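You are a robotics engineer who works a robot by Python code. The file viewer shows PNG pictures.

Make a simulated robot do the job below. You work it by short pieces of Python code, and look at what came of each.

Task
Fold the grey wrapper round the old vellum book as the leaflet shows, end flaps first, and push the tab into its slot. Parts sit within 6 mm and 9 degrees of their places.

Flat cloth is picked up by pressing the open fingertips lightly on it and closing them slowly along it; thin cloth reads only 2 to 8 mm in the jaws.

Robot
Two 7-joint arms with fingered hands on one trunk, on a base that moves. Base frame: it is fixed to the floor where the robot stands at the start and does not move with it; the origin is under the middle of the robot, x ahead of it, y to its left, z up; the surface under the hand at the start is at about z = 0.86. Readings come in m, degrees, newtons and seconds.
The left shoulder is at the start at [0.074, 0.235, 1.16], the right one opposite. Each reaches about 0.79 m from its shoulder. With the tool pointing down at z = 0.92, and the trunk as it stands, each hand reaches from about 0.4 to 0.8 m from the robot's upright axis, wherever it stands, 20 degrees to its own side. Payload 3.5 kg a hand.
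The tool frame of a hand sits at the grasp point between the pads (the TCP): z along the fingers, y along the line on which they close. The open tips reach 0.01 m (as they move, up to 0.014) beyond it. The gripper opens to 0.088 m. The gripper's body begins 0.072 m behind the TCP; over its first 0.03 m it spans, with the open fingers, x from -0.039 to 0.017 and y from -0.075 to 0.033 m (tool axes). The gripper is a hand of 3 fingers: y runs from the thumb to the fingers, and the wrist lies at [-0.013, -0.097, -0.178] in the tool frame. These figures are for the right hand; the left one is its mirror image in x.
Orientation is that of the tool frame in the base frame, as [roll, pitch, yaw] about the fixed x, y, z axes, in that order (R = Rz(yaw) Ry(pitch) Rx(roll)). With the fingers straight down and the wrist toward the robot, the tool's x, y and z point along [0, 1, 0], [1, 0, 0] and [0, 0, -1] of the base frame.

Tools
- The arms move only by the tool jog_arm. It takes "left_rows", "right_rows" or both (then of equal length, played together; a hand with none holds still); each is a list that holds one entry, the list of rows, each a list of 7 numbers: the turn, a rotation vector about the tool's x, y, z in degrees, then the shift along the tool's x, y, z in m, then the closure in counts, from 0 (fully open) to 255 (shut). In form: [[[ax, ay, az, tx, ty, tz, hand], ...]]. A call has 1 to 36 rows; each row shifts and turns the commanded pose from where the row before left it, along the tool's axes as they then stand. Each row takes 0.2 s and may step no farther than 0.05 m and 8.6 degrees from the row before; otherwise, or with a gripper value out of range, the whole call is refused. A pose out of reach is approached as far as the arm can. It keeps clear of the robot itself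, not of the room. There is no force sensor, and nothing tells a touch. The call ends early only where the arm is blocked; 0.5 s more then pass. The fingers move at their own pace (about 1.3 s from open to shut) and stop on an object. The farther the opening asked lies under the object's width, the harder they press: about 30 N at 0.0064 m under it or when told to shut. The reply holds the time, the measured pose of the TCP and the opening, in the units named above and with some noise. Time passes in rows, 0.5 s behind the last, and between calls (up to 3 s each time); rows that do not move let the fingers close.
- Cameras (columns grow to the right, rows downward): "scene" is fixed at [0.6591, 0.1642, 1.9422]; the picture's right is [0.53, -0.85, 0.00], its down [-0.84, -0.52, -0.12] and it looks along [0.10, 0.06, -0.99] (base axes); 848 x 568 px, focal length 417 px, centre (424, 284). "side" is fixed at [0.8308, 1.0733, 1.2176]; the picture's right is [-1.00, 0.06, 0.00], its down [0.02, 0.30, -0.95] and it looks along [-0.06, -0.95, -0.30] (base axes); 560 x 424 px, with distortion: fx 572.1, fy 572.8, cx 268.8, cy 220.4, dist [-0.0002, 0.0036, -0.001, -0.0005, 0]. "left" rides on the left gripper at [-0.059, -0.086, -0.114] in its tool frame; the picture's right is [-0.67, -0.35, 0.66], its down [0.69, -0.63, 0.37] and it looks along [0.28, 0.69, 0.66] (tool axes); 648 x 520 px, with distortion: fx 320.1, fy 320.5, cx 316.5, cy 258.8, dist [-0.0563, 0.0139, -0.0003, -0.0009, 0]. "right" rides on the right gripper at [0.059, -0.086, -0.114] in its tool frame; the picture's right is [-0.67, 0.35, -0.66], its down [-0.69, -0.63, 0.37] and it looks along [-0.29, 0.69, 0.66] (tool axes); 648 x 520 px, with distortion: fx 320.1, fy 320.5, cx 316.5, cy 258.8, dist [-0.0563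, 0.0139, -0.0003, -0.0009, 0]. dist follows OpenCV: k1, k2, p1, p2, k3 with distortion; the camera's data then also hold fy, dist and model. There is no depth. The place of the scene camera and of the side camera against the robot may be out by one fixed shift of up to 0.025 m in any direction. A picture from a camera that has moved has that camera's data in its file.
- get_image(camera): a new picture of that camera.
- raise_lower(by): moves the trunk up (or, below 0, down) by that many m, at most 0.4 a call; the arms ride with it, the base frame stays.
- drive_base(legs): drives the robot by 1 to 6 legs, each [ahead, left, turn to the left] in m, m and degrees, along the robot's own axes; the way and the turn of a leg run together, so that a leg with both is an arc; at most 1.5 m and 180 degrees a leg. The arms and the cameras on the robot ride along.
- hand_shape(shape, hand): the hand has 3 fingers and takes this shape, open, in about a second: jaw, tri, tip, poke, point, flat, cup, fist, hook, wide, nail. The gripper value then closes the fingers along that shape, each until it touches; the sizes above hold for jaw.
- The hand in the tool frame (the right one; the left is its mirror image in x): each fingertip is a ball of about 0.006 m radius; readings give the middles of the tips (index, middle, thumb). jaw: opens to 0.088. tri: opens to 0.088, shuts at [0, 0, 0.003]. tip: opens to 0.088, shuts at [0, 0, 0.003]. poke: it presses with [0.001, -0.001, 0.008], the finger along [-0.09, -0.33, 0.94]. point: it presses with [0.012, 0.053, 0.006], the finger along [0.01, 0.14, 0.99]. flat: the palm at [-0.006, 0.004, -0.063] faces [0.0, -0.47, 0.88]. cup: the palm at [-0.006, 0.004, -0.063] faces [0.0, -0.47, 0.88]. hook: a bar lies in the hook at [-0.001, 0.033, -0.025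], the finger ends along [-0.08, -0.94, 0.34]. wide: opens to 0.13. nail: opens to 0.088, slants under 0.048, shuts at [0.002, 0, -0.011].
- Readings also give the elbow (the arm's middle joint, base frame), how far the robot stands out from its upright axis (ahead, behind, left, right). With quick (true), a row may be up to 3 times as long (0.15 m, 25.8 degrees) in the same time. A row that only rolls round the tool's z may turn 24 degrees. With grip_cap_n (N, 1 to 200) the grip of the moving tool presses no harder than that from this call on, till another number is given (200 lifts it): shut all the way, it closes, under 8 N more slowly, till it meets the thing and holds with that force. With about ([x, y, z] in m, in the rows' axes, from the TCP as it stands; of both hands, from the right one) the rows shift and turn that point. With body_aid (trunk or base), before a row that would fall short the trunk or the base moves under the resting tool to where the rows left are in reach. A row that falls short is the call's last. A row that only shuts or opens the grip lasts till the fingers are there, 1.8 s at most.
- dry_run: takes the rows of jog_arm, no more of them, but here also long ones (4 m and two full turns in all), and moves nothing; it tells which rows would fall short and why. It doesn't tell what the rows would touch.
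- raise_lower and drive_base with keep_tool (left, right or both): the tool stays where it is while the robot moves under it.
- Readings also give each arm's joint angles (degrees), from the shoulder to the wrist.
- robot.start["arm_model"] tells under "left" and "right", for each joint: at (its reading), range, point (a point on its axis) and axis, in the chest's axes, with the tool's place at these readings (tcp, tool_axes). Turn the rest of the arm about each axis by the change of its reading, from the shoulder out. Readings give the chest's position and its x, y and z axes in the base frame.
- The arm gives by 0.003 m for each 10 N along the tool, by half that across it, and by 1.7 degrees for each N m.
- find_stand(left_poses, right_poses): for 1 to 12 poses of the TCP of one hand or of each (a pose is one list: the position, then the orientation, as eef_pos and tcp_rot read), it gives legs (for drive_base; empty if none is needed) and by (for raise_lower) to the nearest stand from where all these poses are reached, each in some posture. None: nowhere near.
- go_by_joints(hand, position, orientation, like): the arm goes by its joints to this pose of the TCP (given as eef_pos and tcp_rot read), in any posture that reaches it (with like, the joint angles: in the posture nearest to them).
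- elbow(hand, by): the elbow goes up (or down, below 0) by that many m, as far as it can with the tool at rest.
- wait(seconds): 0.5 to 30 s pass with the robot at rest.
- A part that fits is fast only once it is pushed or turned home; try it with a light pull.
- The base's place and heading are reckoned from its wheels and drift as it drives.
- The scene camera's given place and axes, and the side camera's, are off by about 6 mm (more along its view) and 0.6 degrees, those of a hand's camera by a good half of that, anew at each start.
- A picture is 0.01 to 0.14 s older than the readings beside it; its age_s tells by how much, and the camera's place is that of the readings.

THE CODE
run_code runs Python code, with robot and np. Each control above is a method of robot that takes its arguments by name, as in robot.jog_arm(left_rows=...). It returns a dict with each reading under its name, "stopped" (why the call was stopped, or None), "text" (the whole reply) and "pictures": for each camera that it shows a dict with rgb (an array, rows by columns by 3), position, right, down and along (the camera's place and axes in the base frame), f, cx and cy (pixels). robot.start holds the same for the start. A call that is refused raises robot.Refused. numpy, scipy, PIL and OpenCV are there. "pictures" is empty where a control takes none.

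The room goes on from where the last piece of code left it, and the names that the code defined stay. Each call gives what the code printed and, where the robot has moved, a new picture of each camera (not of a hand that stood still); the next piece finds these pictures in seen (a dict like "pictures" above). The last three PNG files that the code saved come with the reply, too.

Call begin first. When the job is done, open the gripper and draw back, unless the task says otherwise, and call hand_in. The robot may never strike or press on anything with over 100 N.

Request:
begin()

```text
The code runs in /workdir/runs/start0.
t: 0.0
left_eef_pos: [0.4779, 0.1989, 1.1295]
left_tcp_rot: [-179.9, -0.1, 90.1]
left_opening: 0.0875
left_shape: jaw
left_fingertips: [[-0.005, 0.0493, 0.0027], [0.0098, 0.0492, 0.003], [0.0, -0.0502, 0.0013]]
left_joint angles: [89.8, 74.7, -48.6, 121.2, 113.6, -111.9, 102.6]
left_elbow: [0.2638, 0.46, 1.224]
right_eef_pos: [0.5136, -0.2291, 1.1288]
right_tcp_rot: [-179.9, 0.1, 90.0]
right_opening: 0.0877
right_shape: jaw
right_fingertips: [[0.0048, 0.0486, 0.0027], [-0.0095, 0.0497, 0.0029], [-0.0003, -0.05, 0.0012]]
right_joint angles: [99.8, 80.2, -65.5, 114.0, -128.6, 95.2, -149.5]
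right_elbow: [0.2456, -0.4681, 1.2524]
trunk travel left (down, up): [-0.225, 0.23]
robot x, y, heading: [-0.0041, 0.0003, 0.0]
stands out: [0.577, 0.23, 0.526, 0.534]
chest position: [0.0153, 0.0007, 1.148]
chest axes: [[0.9897, 0.0, -0.1428], [0.0, 1.0, 0.0001], [0.1428, -0.0001, 0.9897]]
at 0 s; pictures: scene, right, left, side
```

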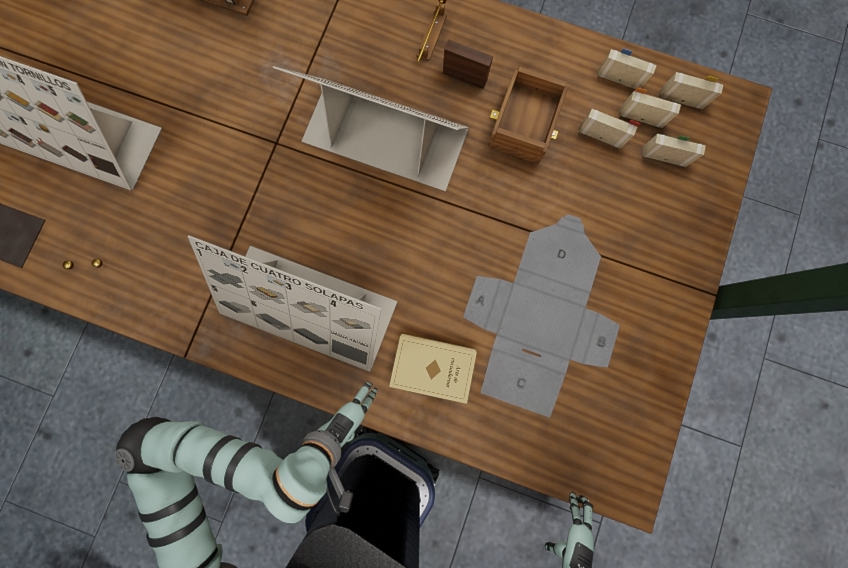

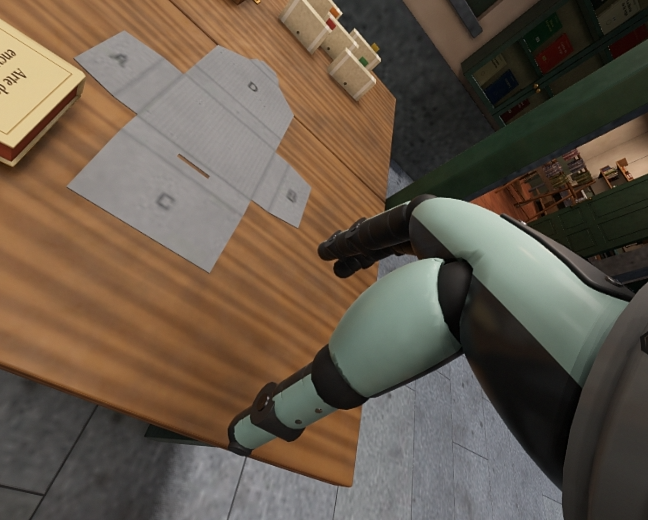

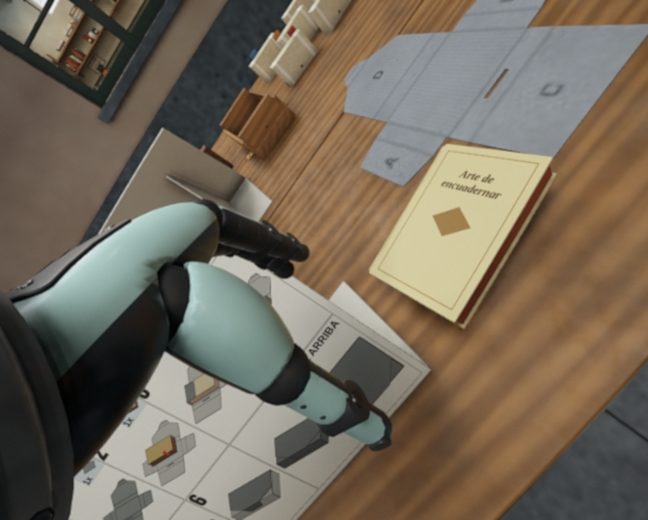

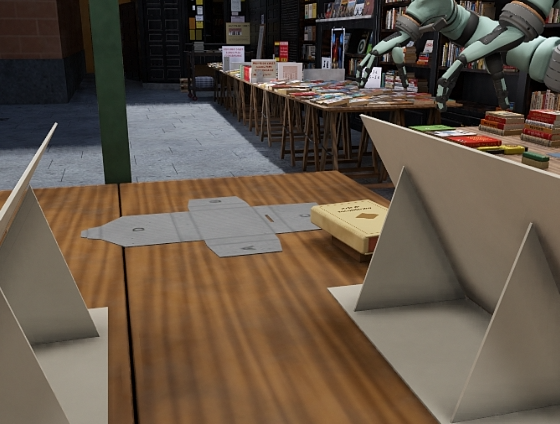

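```python
import numpy as np, cv2, json
from PIL import Image
S=robot.start
print(S.keys())
for k,v in S['pictures'].items():
    print(k,{a:(b if a!='rgb' else b.shape) for a,b in v.items()})
print(json.dumps(S['arm_model'],default=lambda o:o.tolist()))
def crop(img,box,sc,name):
    im=Image.fromarray(img).crop(box); im=im.resize((int(im.width*sc),int(im.height*sc)),Image.LANCZOS); im.save(name)
crop(S['pictures']['scene']['rgb'],(180,220,410,380),5,'a.png')
crop(S['pictures']['scene']['rgb'],(380,200,640,430),4,'b.png')
```

```text
dict_keys(['stopped', 'text', 't', 'left_eef_pos', 'left_tcp_rot', 'left_opening', 'left_shape', 'left_fingertips', 'left_joint angles', 'left_elbow', 'right_eef_pos', 'right_tcp_rot', 'right_opening', 'right_shape', 'right_fingertips', 'right_joint angles', 'right_elbow', 'trunk travel left (down, up)', 'robot x, y, heading', 'stands out', 'chest position', 'chest axes', 'pictures', 'arm_model'])
scene {'position': array([0.6591, 0.1642, 1.9422]), 'right': array([ 0.5273, -0.8497,  0.    ]), 'down': array([-0.8433, -0.5233, -0.122 ]), 'along': array([ 0.1037,  0.0644, -0.9925]), 'f': 417.4, 'cx': 424.0, 'cy': 284.0, 'age_s': 0.08, 'rgb': (568, 848, 3)}
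right {'position': array([ 0.4264, -0.1684,  1.2413]), 'right': array([ 0.3495, -0.6688,  0.6561]), 'down': array([-0.6292, -0.6864, -0.3645]), 'along': array([ 0.6941, -0.2855, -0.6608]), 'f': 320.1, 'cx': 316.5, 'cy': 258.8, 'fy': 320.5, 'dist': array([-0.0563,  0.0139, -0.0003, -0.0009,  0.    ]), 'model': 'radial', 'age_s': 0.04, 'rgb': (520, 648, 3)}
left {'position': array([0.3928, 0.1387, 1.2437]), 'right': array([-0.3488, -0.67  , -0.6553]), 'down': array([-0.6305,  0.6851, -0.3648]), 'along': array([ 0.6934,  0.2859, -0.6614]), 'f': 320.1, 'cx': 316.5, 'cy': 258.8, 'fy': 320.5, 'dist': array([-0.0563,  0.0139, -0.0003, -0.0009,  0.    ]), 'model': 'radial', 'age_s': 0.015, 'rgb': (520, 648, 3)}
side {'position': array([0.8308, 1.0733, 1.2176]), 'right': array([-0.9982,  0.0606,  0.    ]), 'down': array([ 0.018 ,  0.2971, -0.9547]), 'along': array([-0.0579, -0.9529, -0.2977]), 'f': 572.1, 'cx': 268.8, 'cy': 220.4, 'fy': 572.8, 'dist': array([-0.0002,  0.0036, -0.001 , -0.0005,  0.    ]), 'model': 'radial', 'age_s': 0.06, 'rgb': (424, 560, 3)}
{"left": {"at": [89.79, 74.69, -48.65, 121.18, 113.57, -111.89, 102.62], "range": [[-66.0, 170.0], [-23.0, 147.0], [-147.0, 147.0], [2.0, 144.0], [-164.0, 164.0], [-164.0, 164.0], [-172.0, 172.0]], "point": [[0.0363, 0.1731, 0.0008], [0.0561, 0.2346, 0.0198], [0.1046, 0.3075, 0.0423], [0.236, 0.4607, 0.1096], [0.2829, 0.3884, 0.1517], [0.3344, 0.2108, 0.2117], [0.3735, 0.2108, 0.173]], "axis": [[0.0009, -0.9554, -0.2954], [0.0006, -0.2954, 0.9554], [-0.5365, -0.8063, -0.249], [0.5571, -0.1167, -0.8222], [-0.2646, 0.9135, -0.309], [-0.95, 0.1881, -0.2492], [-0.711, -0.0003, 0.7032]], "slides": [false, false, false, false, false, false, false], "tcp": [0.4559, 0.1981, 0.0498], "tool_axes": [[-0.001, 1.0, -0.0005], [0.9895, 0.0011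, 0.1446], [0.1446, -0.0004, -0.9895]]}, "right": {"at": [99.77, 80.2, -65.46, 113.97, -128.55, 95.24, -149.54], "range": [[-66.0, 170.0], [-23.0, 147.0], [-147.0, 147.0], [2.0, 144.0], [-164.0, 164.0], [-164.0, 164.0], [-172.0, 172.0]], "point": [[0.0363, -0.1729, 0.0008], [0.0558, -0.2334, 0.0232], [0.0961, -0.3083, 0.0537], [0.2112, -0.4669, 0.1367], [0.2757, -0.4049, 0.1714], [0.3696, -0.2408, 0.2162], [0.4087, -0.2408, 0.1775]], "axis": [[-0.0009, -0.9553, 0.2956], [0.1726, -0.2913, -0.9409], [0.4462, -0.8285, 0.3384], [-0.5217, 0.0664, 0.8506], [0.4832, 0.8446, 0.2304], [0.0471, 0.7463, -0.6639], [0.7112, 0.0, -0.703]], "slides": [false, false, false, false, false, false, false], "tcp": [0.4912, -0.2281, 0.0543], "tool_axes": [[0.0, 1.0, -0.0001], [0.9894, 0.0, 0.1449], [0.1449, -0.0001, -0.9894]]}}
at 0 s; pictures: a.png, b.png
```

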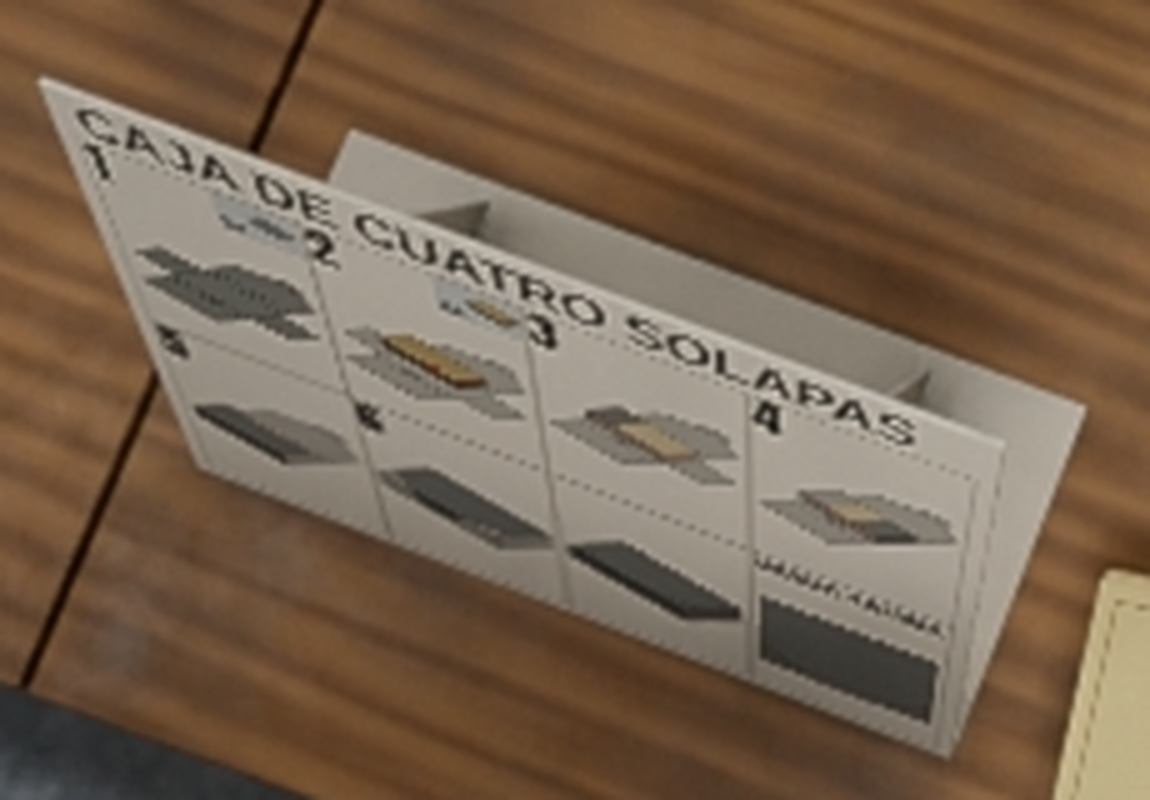

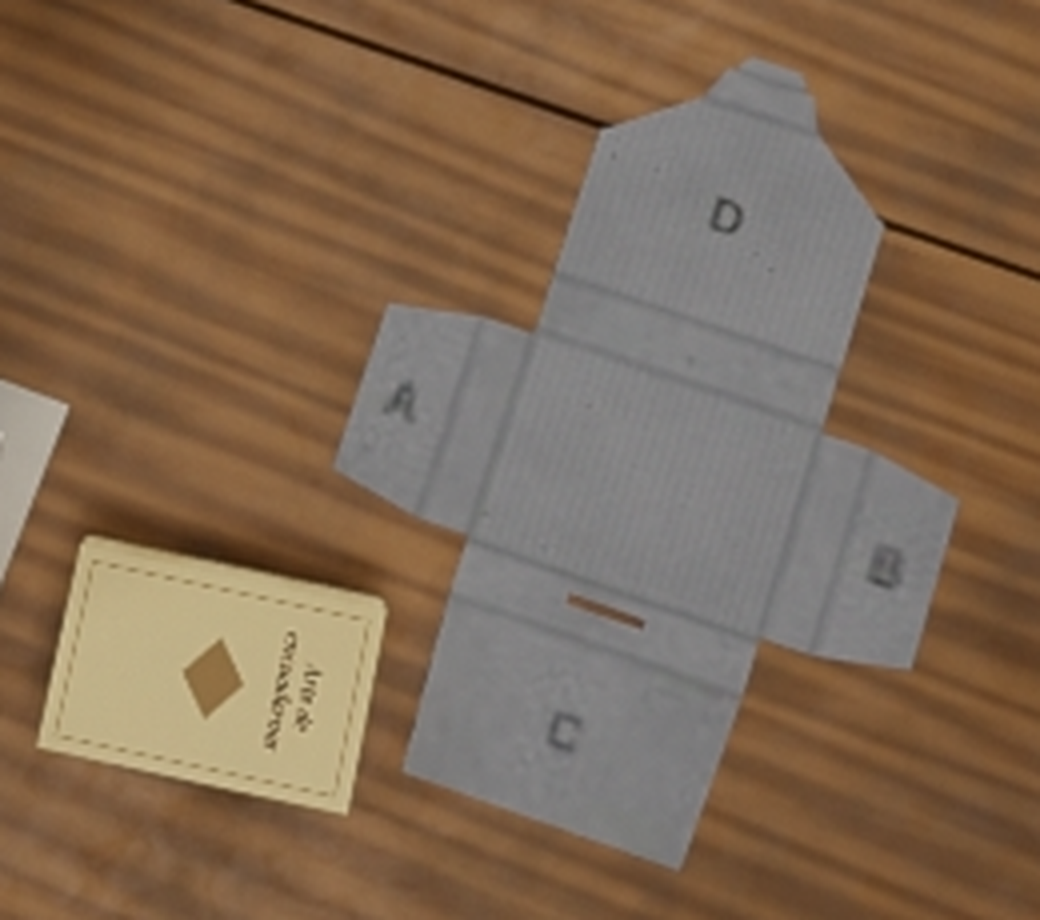

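```python
from scipy.spatial.transform import Rotation as Rot, Slerp
np.set_printoptions(precision=4,suppress=True,linewidth=160)
def K_of(c):
    return np.array([[c['f'],0,c['cx']],[0,c.get('fy',c['f']),c['cy']],[0,0,1.]]), np.array(c.get('dist',np.zeros(5)),float)
def Rc(c): return np.array([c['right'],c['down'],c['along']],float).T
def ray(c,uv):
    K,d=K_of(c); p=cv2.undistortPointsIter(np.array([[uv]],float),K,d,None,None,(3,50,1e-9))[0,0]
    v=Rc(c)@np.array([p[0],p[1],1.]); return np.array(c['position'],float),v/np.linalg.norm(v)
def onz(c,uv,z):
    o,v=ray(c,uv); return o+v*(z-o[2])/v[2]
def proj(c,P):
    K,d=K_of(c); P=np.atleast_2d(np.array(P,float)); q=(P-c['position'])@Rc(c)
    return cv2.projectPoints(q,np.zeros(3),np.zeros(3),K,d)[0][:,0]
def tri(obs):
    A=np.zeros((3,3));b=np.zeros(3)
    rs=[ray(c,uv) for c,uv in obs]
    for o,v in rs:
        M=np.eye(3)-np.outer(v,v);A+=M;b+=M@o
    p=np.linalg.solve(A,b)
    return p,[float(np.linalg.norm(np.cross(p-o,v))) for o,v in rs]
sc=S['pictures']['scene']
def b2(u,v): return (380+u/4-0.5,200+v/4-0.5)
pts={'C_l':(405,771),'C_r':(681,870),'base_nl':(468,537),'base_nr':(759,640),'base_fl':(535,334),'base_fr':(822,433),'A_n':(334,467),'A_f':(388,303),'B_f':(959,500),'B_n':(911,668),'D_l':(600,129),'D_r':(884,226),'tab_l':(750,58),'tab_r':(800,73),'tab0l':(706,97),'tab0r':(818,133),'slot_l':(569,598),'slot_r':(644,625),'Cc_l':(453,594),'Cc_r':(743,695),'Dc_l':(555,273),'Dc_r':(838,370),'Ac_n':(420,511),'Ac_f':(481,317),'Bc_f':(871,452),'Bc_n':(815,652)}
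for k,p in pts.items(): print(k,onz(sc,b2(*p),0.86))
for p in [(86,537),(386,604),(347,814),(38,746)]: print('book',onz(sc,b2(*p),0.895))
for p in [(188,236),(381,308),(220,313),(370,371),(397,301),(250,246)]: print('leaf',onz(sc,p,0.86))
for p in [(653,532),(772,88),(187,357),(0,290),(716,294),(277,143)]: print('table',onz(sc,p,0.86))
```

```text
C_l [ 0.6133 -0.0332  0.86  ]
C_r [ 0.6526 -0.2118  0.86  ]
base_nl [0.7609 0.0078 0.86  ]
base_nr [ 0.8027 -0.1835  0.86  ]
base_fl [0.8974 0.0376 0.86  ]
base_fr [ 0.9397 -0.1532  0.86  ]
A_n [0.7539 0.1043 0.86  ]
A_f [0.8643 0.1298 0.86  ]
B_f [ 0.9485 -0.2494  0.86  ]
B_n [ 0.8385 -0.2745  0.86  ]
D_l [1.0384 0.0702 0.86  ]
D_r [ 1.0805 -0.1214  0.86  ]
tab_l [1.1331 0.0095 0.86  ]
tab_r [ 1.1417 -0.0238  0.86  ]
tab0l [1.0945 0.0212 0.86  ]
tab0r [ 1.1123 -0.054   0.86  ]
slot_l [ 0.7617 -0.067   0.86  ]
slot_r [ 0.7722 -0.1163  0.86  ]
Cc_l [ 0.7246 -0.0025  0.86  ]
Cc_r [ 0.7673 -0.1918  0.86  ]
Dc_l [0.9391 0.0469 0.86  ]
Dc_r [ 0.9811 -0.142   0.86  ]
Ac_n [0.759  0.0426 0.86  ]
Ac_f [0.8884 0.0733 0.86  ]
Bc_f [ 0.9456 -0.1862  0.86  ]
Bc_n [ 0.815  -0.2175  0.86  ]
book [0.6322 0.215  0.895 ]
book [0.6954 0.035  0.895 ]
book [ 0.5741 -0.0099  0.895 ]
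book [0.5089 0.1722 0.895 ]
leaf [0.5513 0.8333 0.86  ]
leaf [0.6601 0.2961 0.86  ]
leaf [0.4292 0.6435 0.86  ]
leaf [0.51   0.2336 0.86  ]
leaf [0.6973 0.2706 0.86  ]
leaf [0.6157 0.6783 0.86  ]
table [ 0.5493 -0.56    0.86  ]
table [ 1.7461 -0.2967  0.86  ]
table [0.2928 0.6502 0.86  ]
table [0.1758 1.1656 0.86  ]
table [ 1.1509 -0.4257  0.86  ]
table [0.8899 0.779  0.86  ]
at 0 s; pictures: none, as the robot has not moved
```

```python
sd=S['pictures']['side']; lf=S['pictures']['left']; rt=S['pictures']['right']
print('leaf top right',tri([(sc,(380.5,308)),(sd,(360,115))]))
print('leaf base far right',tri([(sc,(397,301)),(sd,(328,288)),(lf,(344,282))]))
print('leaf base near right',tri([(sc,(370,371)),(lf,(431,372))]))
print('C_r',tri([(sc,b2(681,870)),(rt,(209,273))]))
print('C_l',tri([(sc,b2(405,771)),(rt,(67,185))]))
print('A_n',tri([(sc,b2(334,467)),(rt,(74,58)),(lf,(403,185)),(sd,(283,250))]))
print('A_f',tri([(sc,b2(388,303)),(rt,(124,30)),(lf,(361,166)),(sd,(220,257))]))
print('book nl',tri([(sc,b2(38,746)),(lf,(455,323))]))
print('book nr',tri([(sc,b2(347,814)),(lf,(552,157)),(rt,(86,75))]))
crop(sd['rgb'],(260,170,420,290),6,'a.png')
crop(lf['rgb'],(340,110,600,350),4,'b.png')
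state={'last':S}
def Rof(r,h): return Rot.from_euler('xyz',r[h+'_tcp_rot'],degrees=True)
cmd={h:[np.array(S[h+'_eef_pos'],float),Rof(S,h),0] for h in ('left','right')}
def pose(h): r=state['last']; return np.array(r[h+'_eef_pos']),Rof(r,h)
def sync(h=None):
    for k in ([h] if h else ['left','right']):
        p,R=pose(k); cmd[k][0]=p; cmd[k][1]=R
def upd(r,show=True):
    state['last']=r
    if r.get('stopped'): print('STOPPED:',r['stopped'])
    return r
def rep(hs=('left','right')):
    r=state['last']
    for h in hs:
        p,R=pose(h)
        print(h,'p',p,'rot',r[h+'_tcp_rot'],'open',r[h+'_opening'],'err mm',np.round((p-cmd[h][0])*1000,1),'deg',round(np.degrees((R*cmd[h][1].inv()).magnitude()),2),'q',r[h+'_joint angles'],'elb',r[h+'_elbow'])
    print('t',r['t'],'base',r['robot x, y, heading'],'chest',r['chest position'],r['chest axes'][0])
```

```text
leaf top right (array([0.656 , 0.2661, 1.1188]), [0.0033661346511624714, 0.003366134651162535])
leaf base far right (array([0.6974, 0.2757, 0.8648]), [0.005597198109118128, 0.00781898102653805, 0.008073718359399488])
leaf base near right (array([0.5121, 0.2351, 0.887 ]), [0.0035952459148731073, 0.003595245914872957])
C_r (array([ 0.6523, -0.2066,  0.8719]), [0.001132444533091922, 0.001132444533092026])
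C_l (array([ 0.6138, -0.0304,  0.8747]), [0.00021852614703710314, 0.0002185261470369715])
A_n (array([0.7539, 0.1085, 0.8668]), [0.0037935889519472928, 0.0030272839653812627, 0.008061313282450354, 0.0096263862385385])
A_f (array([0.8644, 0.1328, 0.8663]), [0.0031264278666204197, 0.0029643526455391234, 0.007344739948270014, 0.009087854328226378])
book nl (array([0.515 , 0.1746, 0.9419]), [0.0028487542265152065, 0.002848754226515274])
book nr (array([0.5916, 0.0035, 0.985 ]), [0.01028432839671382, 0.0379605424768624, 0.0460476292422497])
at 0 s; pictures: a.png, b.png
```

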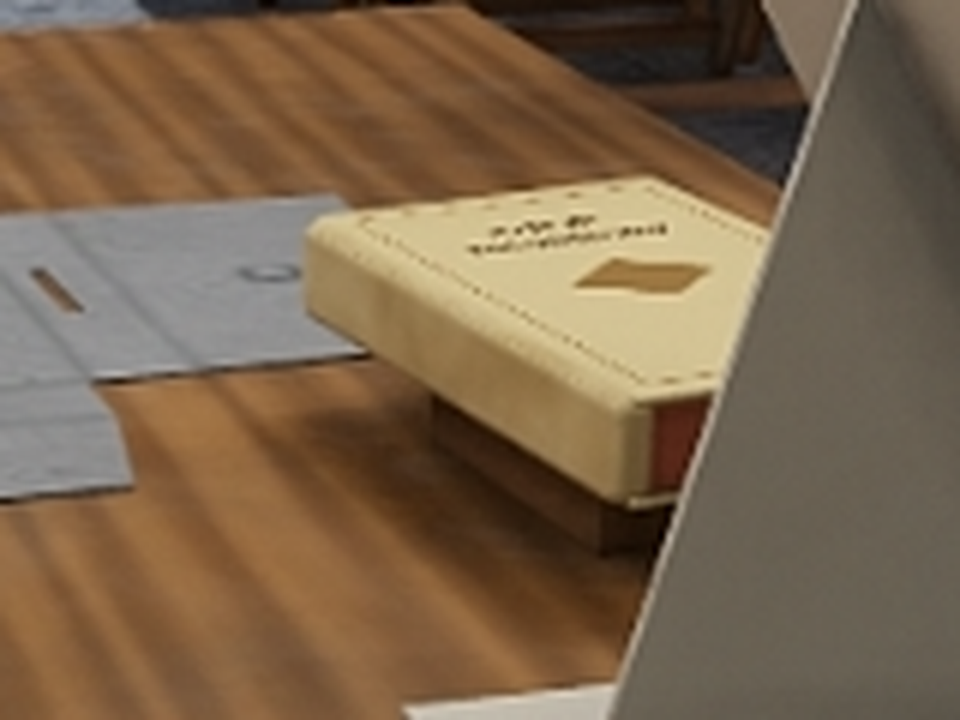

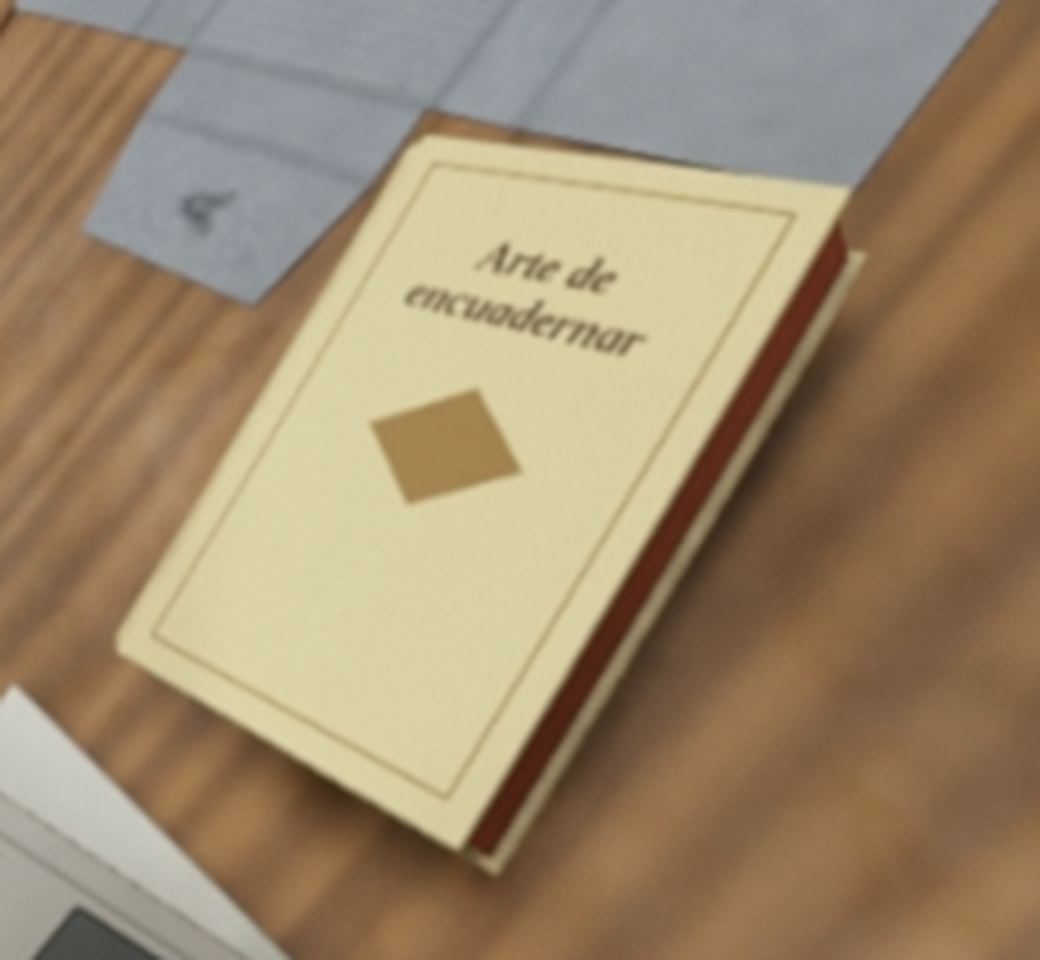

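```python
def path_rows(h,wps,v=0.03,w=6.0,start=None):
    """wps: list of (p,R,grip[,nrows]); None keeps"""
    p,R,g=start if start else cmd[h]; rows=[]
    for wp in wps:
        p2=p if wp[0] is None else np.array(wp[0],float); R2=R if wp[1] is None else wp[1]; g2=g if (len(wp)<3 or wp[2] is None) else wp[2]
        ang=np.degrees((R.inv()*R2).magnitude())
        n=max(1,int(np.ceil(np.linalg.norm(p2-p)/v-1e-9)),int(np.ceil(ang/w-1e-9)))
        if len(wp)>3 and wp[3]: n=wp[3]
        rv=(R.inv()*R2).as_rotvec()/n; pa,Ra=p,R
        for i in range(1,n+1):
            pb=p+(p2-p)*i/n; Rb=R*Rot.from_rotvec(rv*i)
            rows.append([*np.degrees(rv),*Ra.inv().apply(pb-pa),float(round(g+(g2-g)*i/n))])
            pa,Ra=pb,Rb
        p,R,g=p2,R2,g2
    return [[float(x) for x in r] for r in rows],[p,R,g]
def apply_rows(st,rows):
    p,R,g=st
    for r in rows:
        p=p+R.apply(r[3:6]); R=R*Rot.from_rotvec(np.radians(r[:3])); g=r[6]
    return [p,R,g]
def go(h,wps,v=0.03,w=6.0,**kw):
    rows,end=path_rows(h,wps,v,w)
    for i in range(0,len(rows),36):
        ch=rows[i:i+36]
        r=upd(robot.jog_arm(**{h+'_rows':[ch]},**kw))
        cmd[h]=apply_rows(cmd[h],ch)
        if r['stopped']:
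            print(r['text']); sync(h); break
    return r
def dry(h,wps,v=0.1,w=20):
    rows,end=path_rows(h,wps,v,w)
    r=robot.dry_run(**{h+'_rows':[rows]}); return r['text']
def snap(c): 
    r=robot.get_image(camera=c); return r['pictures'][c]
RD=Rot.from_euler('xyz',[180,0,90],degrees=True)
def Rz(a): return Rot.from_euler('z',a,degrees=True)
print(dry('left',[([0.42,0.42,1.12],RD)]))
r=go('left',[([0.42,0.42,1.12],RD)])
print(r['text']); rep()
```

```text
every row is in reach
left fingertips at the last pose, as now bent (base frame): [[0.468, 0.414, 1.119], [0.469, 0.428, 1.118], [0.369, 0.419, 1.12]]
t: 2.9
left_eef_pos: [0.4181, 0.4196, 1.119]
left_tcp_rot: [-179.9, -0.1, 90.1]
left_opening: 0.0875
left_shape: jaw
left_fingertips: [[-0.005, 0.0493, 0.0027], [0.0098, 0.0492, 0.003], [0.0, -0.0502, 0.0013]]
left_joint angles: [62.1, 123.7, -44.9, 118.8, 122.4, -63.7, 41.7]
left_elbow: [0.0419, 0.5027, 1.29]
right_eef_pos: [0.5138, -0.2278, 1.1286]
right_tcp_rot: [-179.9, 0.1, 90.0]
right_opening: 0.0878
right_shape: jaw
right_fingertips: [[0.0048, 0.0486, 0.0027], [-0.0095, 0.0497, 0.0029], [-0.0003, -0.05, 0.0012]]
right_joint angles: [99.7, 80.1, -65.5, 113.8, -128.5, 95.2, -149.6]
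right_elbow: [0.2459, -0.4658, 1.2524]
left joints allow a turn about the tool's z of: [50.0, -70.0]
trunk travel left (down, up): [-0.225, 0.23]
robot x, y, heading: [-0.0041, 0.0003, 0.0]
stands out: [0.577, 0.23, 0.578, 0.533]
chest position: [0.0149, 0.001, 1.1477]
chest axes: [[0.9899, 0.0, -0.1421], [0.0, 1.0, -0.0004], [0.1421, 0.0004, 0.9899]]
left p [0.4181 0.4196 1.119 ] rot [-179.9, -0.1, 90.1] open 0.0875 err mm [-1.9 -0.4 -1. ] deg 0.17 q [62.1, 123.7, -44.9, 118.8, 122.4, -63.7, 41.7] elb [0.0419, 0.5027, 1.29]
right p [ 0.5138 -0.2278  1.1286] rot [-179.9, 0.1, 90.0] open 0.0878 err mm [ 0.2  1.3 -0.2] deg 0.0 q [99.7, 80.1, -65.5, 113.8, -128.5, 95.2, -149.6] elb [0.2459, -0.4658, 1.2524]
t 2.9 base [-0.0041, 0.0003, 0.0] chest [0.0149, 0.001, 1.1477] [0.9899, 0.0, -0.1421]
at 3 s; pictures: scene, left, side
```

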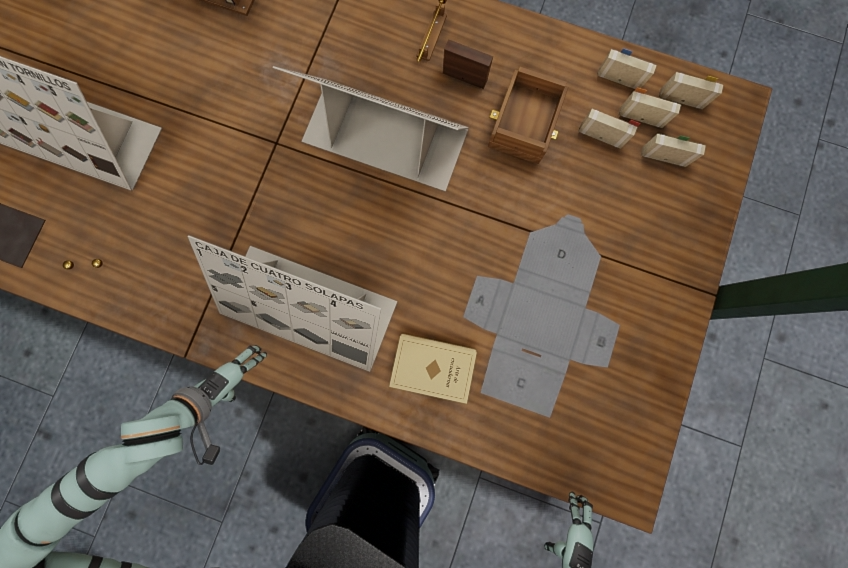

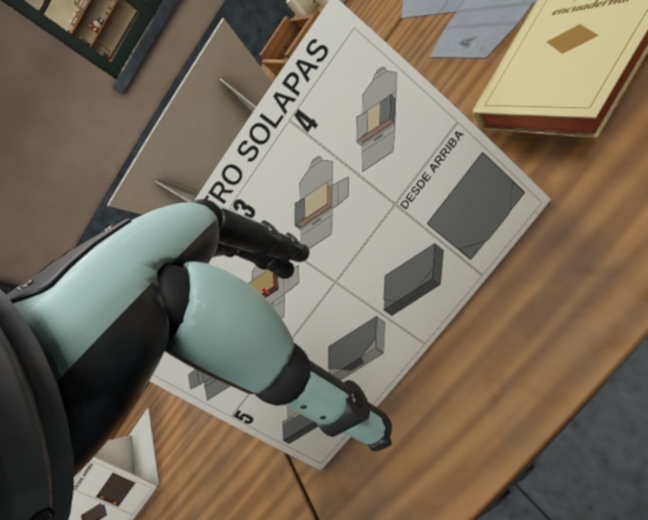

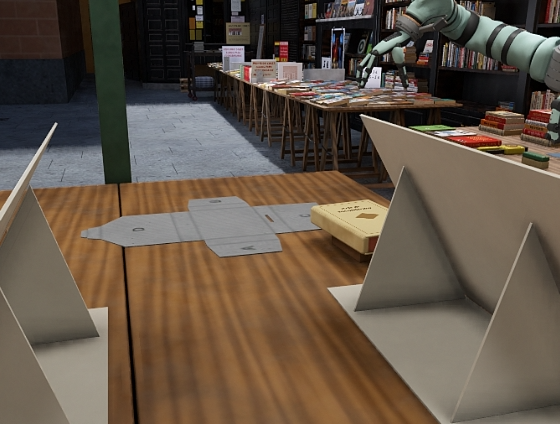

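```python
c1=seen['left']
BR,_=tri([(c1,(550,201)),(lf,(431,372))]); print(BR,_)
TR,_=tri([(c1,(336,-2)),(sd,(360,115)),(sc,(380.5,308))]); print(TR,_)
BL,_=tri([(c1,(322,470)),(sc,(220,313))]); print(BL,_)
def rect(c,O,ex,ey,W,H,ppm,name=None):
    us,vs=np.meshgrid(np.arange(int(W*ppm))/ppm,np.arange(int(H*ppm))/ppm)
    P=np.array(O)+us[...,None]*np.array(ex)+vs[...,None]*np.array(ey)
    uv=proj(c,P.reshape(-1,3)).reshape(*us.shape,2).astype(np.float32)
    im=cv2.remap(c['rgb'],uv[...,0],uv[...,1],cv2.INTER_CUBIC)
    if name: Image.fromarray(im).save(name)
    return im
lex=(BR-BL)/np.linalg.norm(BR-BL); ley=(BR-TR); ley-=lex*(ley@lex); Hh=np.linalg.norm(ley); ley/=Hh
LO=BL-ley*Hh
rect(c1,LO-0.01*lex-0.01*ley,lex,ley,0.45,0.31,3000,'a.png')
print(dry('left',[([0.42,0.62,1.12],RD)]))
r=go('left',[([0.42,0.62,1.12],RD)]);rep(['left'])
c2=snap('left')
_=rect(c2,LO-0.01*lex-0.01*ley,lex,ley,0.45,0.31,3000,'b.png')
```

```text
[0.5177 0.2442 0.8668] [0.0002481090534664605, 0.0002481090534663378]
[0.6573 0.2687 1.1222] [0.0045295139030962365, 0.004971844646536896, 0.004218588565099787]
[0.433  0.6346 0.8862] [0.0028980061633133328, 0.002898006163313395]
every row is in reach
left fingertips at the last pose, as now bent (base frame): [[0.468, 0.614, 1.119], [0.469, 0.628, 1.118], [0.369, 0.619, 1.12]]
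left p [0.4168 0.6219 1.1232] rot [-179.9, 0.1, 90.1] open 0.0875 err mm [-3.2  1.9  3.2] deg 0.17 q [65.2, 119.5, -61.1, 79.0, 145.6, -69.6, -3.1] elb [0.0581, 0.5136, 1.2718]
t 4.8 base [-0.0041, 0.0003, 0.0] chest [0.015, 0.0015, 1.1477] [0.9898, -0.0001, -0.1422]
at 5 s; pictures: scene, left, side, a.png, b.png
```

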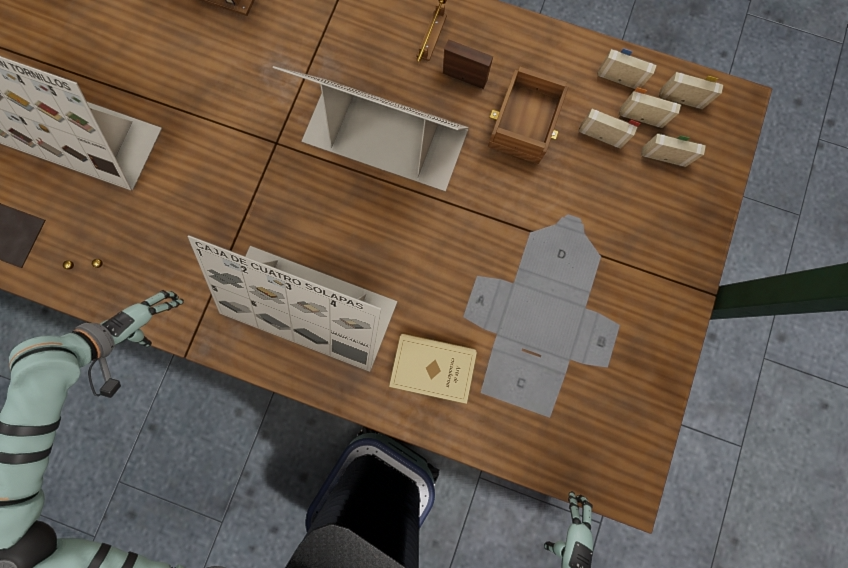

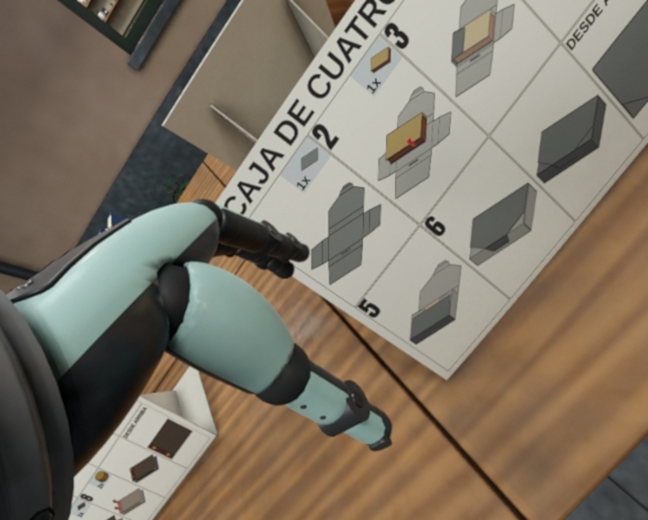

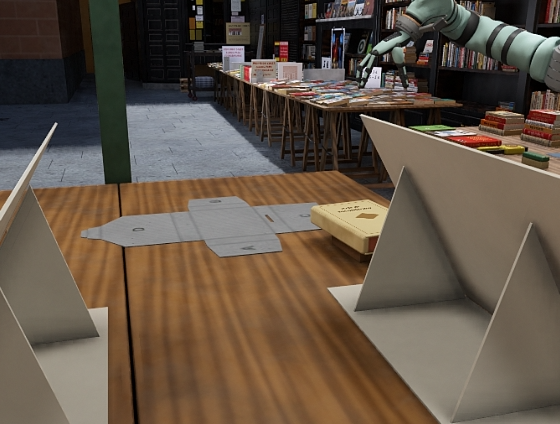

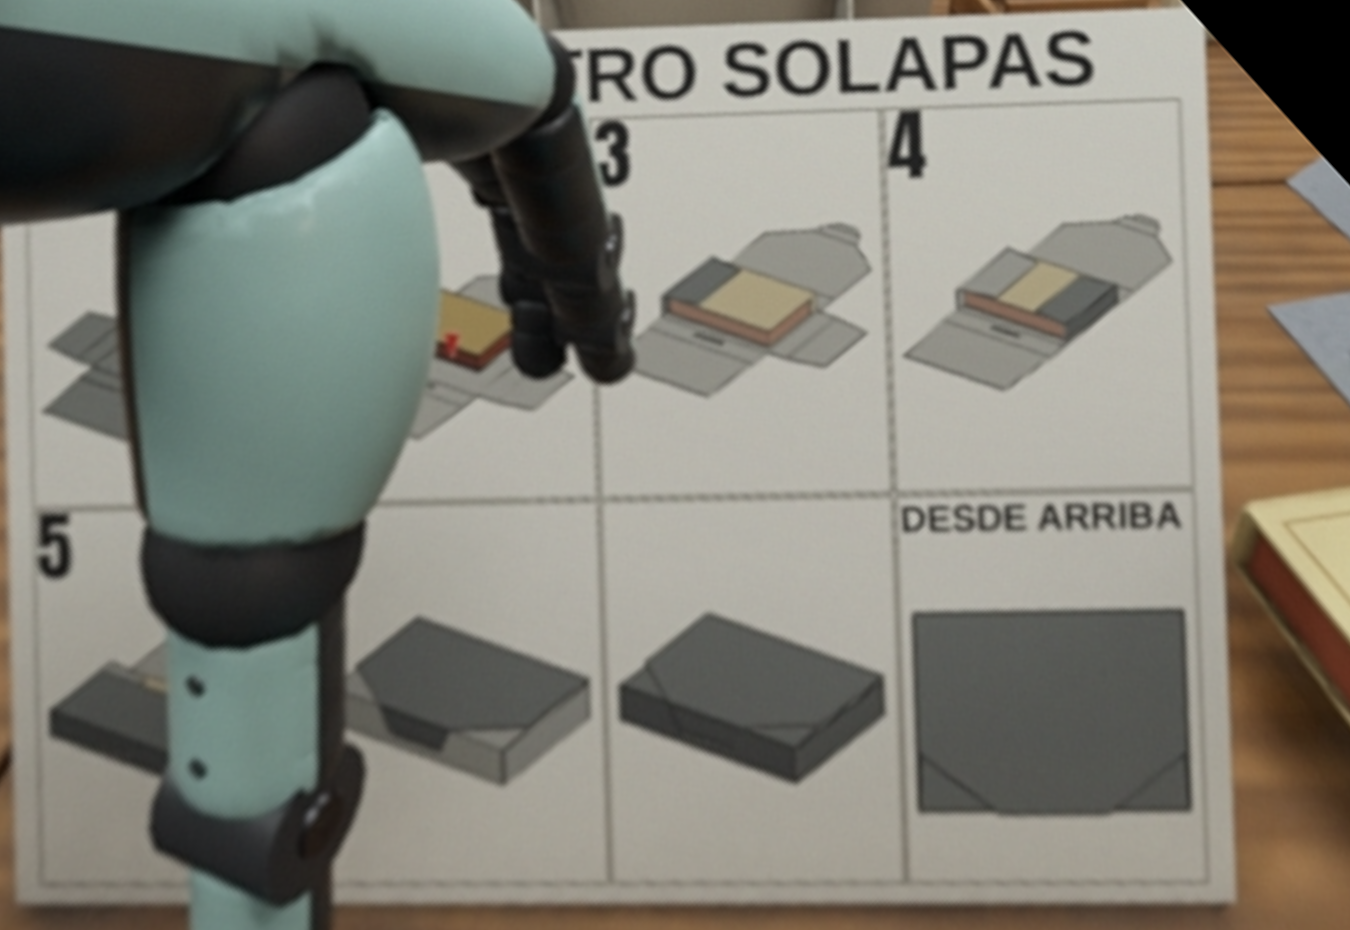

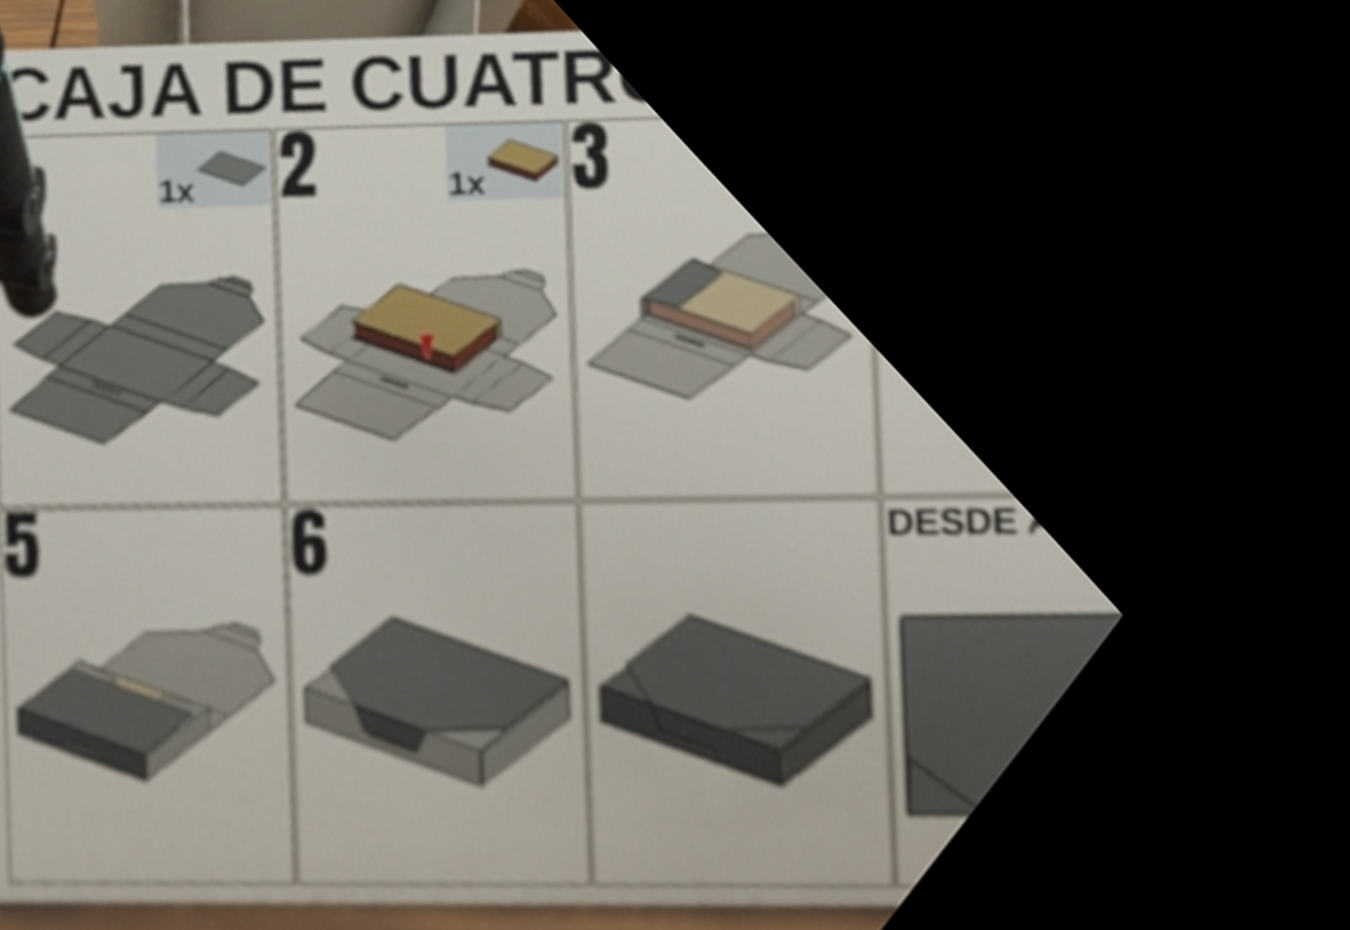

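```python
r=go('left',[([0.42,0.25,1.15],RD)]);rep(['left'])
TH=12.4
W0=np.array([0.85,-0.073,0.86]); RW=Rz(TH)
def Wp(u,v,z=0): return W0+RW.apply([u,v,z])
def toW(p): return RW.inv().apply(np.array(p)-W0)
def P6(p,R): return [*map(float,p),*map(float,R.as_euler('xyz',degrees=True))]
for u in (0,0.15,0.3):
    r=robot.find_stand(left_poses=[P6(Wp(u,0.12,0.02),RW*RD)],right_poses=[P6(Wp(u,-0.12,0.02),RW*RD)]); print(u,r['text'])
for z in (0,0.1,0.2,0.3):
    print(z,'base front',onz(sc,(400,437),z),onz(sc,(437,478),z),onz(sc,(362,430),z))
print('trestle',onz(rt,(147,435),0),onz(rt,(225,447),0),onz(rt,(150,425),0))
crop(seen['scene']['rgb'],(260,400,480,568),4,'a.png')
```

```text
left p [0.4213 0.2486 1.1518] rot [-179.7, 0.0, 90.0] open 0.0875 err mm [ 1.3 -1.4  1.8] deg 0.3 q [82.7, 89.1, -36.1, 129.3, 123.7, -111.2, 98.5] elb [0.1977, 0.5014, 1.2331]
t 8.6 base [-0.0041, 0.0003, 0.0] chest [0.0153, 0.0003, 1.1482] [0.9898, -0.0001, -0.1427]
0 legs: [[0.225, 0.0, 0.0]]
by: -0.1
0.15 legs: [[0.3, -0.075, 0.0], [0.0, 0.0, 15.0]]
by: -0.1
0.3 legs: None
by: None
0 base front [0.2177 0.0171 0.    ] [ 0.1559 -0.2158  0.    ] [0.1533 0.1784 0.    ]
0.1 base front [0.2404 0.0247 0.1   ] [ 0.1818 -0.1962  0.1   ] [0.1793 0.1777 0.1   ]
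0.2 base front [0.2631 0.0322 0.2   ] [ 0.2077 -0.1767  0.2   ] [0.2054 0.1769 0.2   ]
0.3 base front [0.2859 0.0398 0.3   ] [ 0.2336 -0.1571  0.3   ] [0.2314 0.1762 0.3   ]
trestle [ 0.5759 -0.4826  0.    ] [ 0.6745 -0.7507  0.    ] [ 0.6036 -0.4714  0.    ]
at 9 s; pictures: scene, left, side, a.png
```

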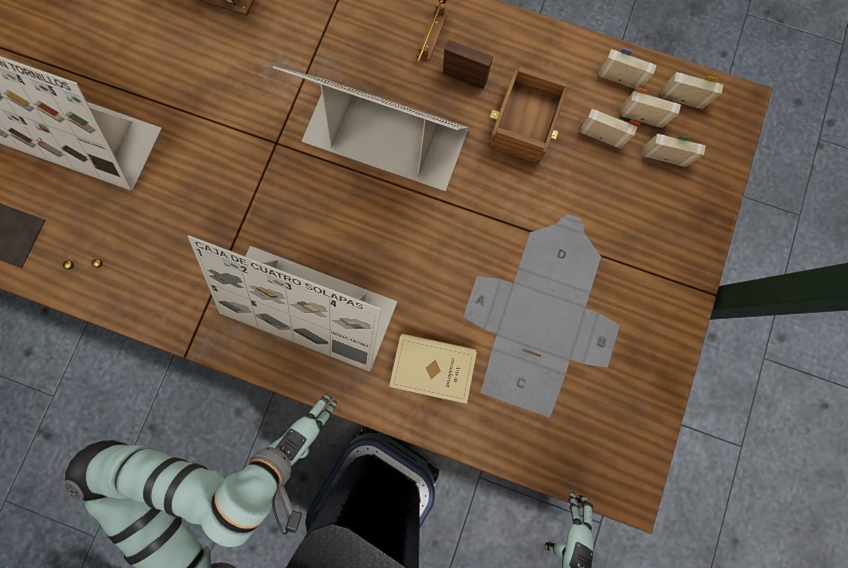

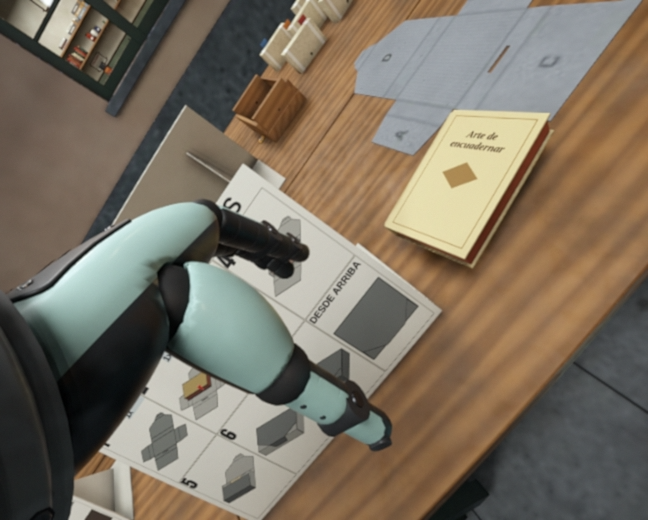

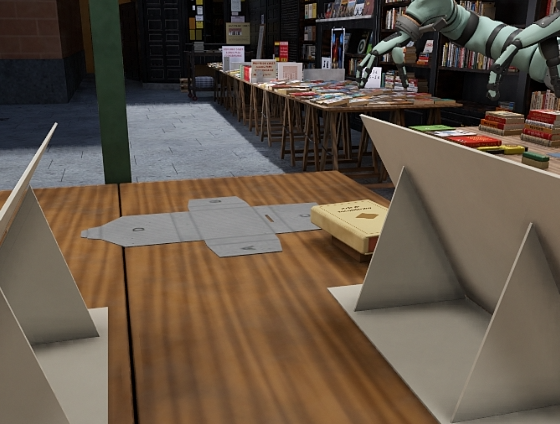

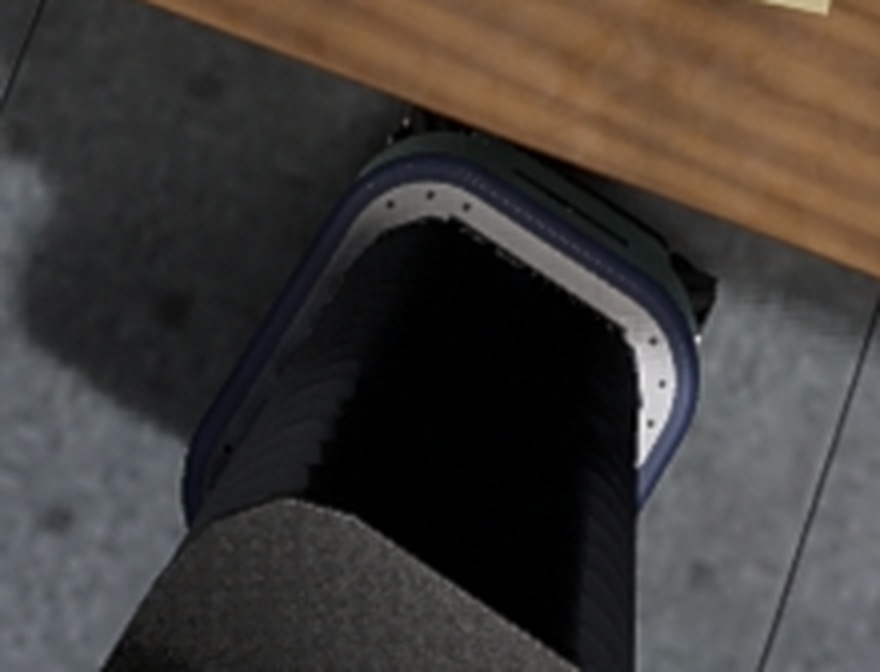

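```python
r=upd(robot.drive_base(legs=[[0.0,-0.26,0],[0,0,12.4],[0.17,0,0]])); sync(); print(r['text'])
print(toW([*r['robot x, y, heading'][:2],0]))
```

```text
t: 12.8
left_eef_pos: [0.523, 0.1034, 1.1496]
left_tcp_rot: [-179.6, 0.0, 102.2]
left_opening: 0.0875
left_shape: jaw
left_fingertips: [[-0.005, 0.0493, 0.0027], [0.0098, 0.0492, 0.003], [0.0, -0.0502, 0.0013]]
left_joint angles: [82.7, 89.0, -36.2, 129.2, 123.6, -111.2, 98.4]
left_elbow: [0.2491, 0.3031, 1.2293]
right_eef_pos: [0.7135, -0.3436, 1.1259]
right_tcp_rot: [-179.8, 0.0, 102.2]
right_opening: 0.0878
right_shape: jaw
right_fingertips: [[0.0048, 0.0486, 0.0027], [-0.0095, 0.0497, 0.0029], [-0.0003, -0.05, 0.0012]]
right_joint angles: [99.8, 80.1, -65.5, 113.8, -128.5, 95.2, -149.6]
right_elbow: [0.4962, -0.6339, 1.2524]
trunk travel left (down, up): [-0.225, 0.23]
robot x, y, heading: [0.1595, -0.2275, 12.3]
stands out: [0.58, 0.249, 0.565, 0.533]
chest position: [0.178, -0.2245, 1.1487]
chest axes: [[0.9672, 0.2086, -0.1448], [-0.2109, 0.9775, -0.0001], [0.1415, 0.0307, 0.9895]]
[-0.7076 -0.0026 -0.86  ]
at 13 s; pictures: scene, right, left, side
```

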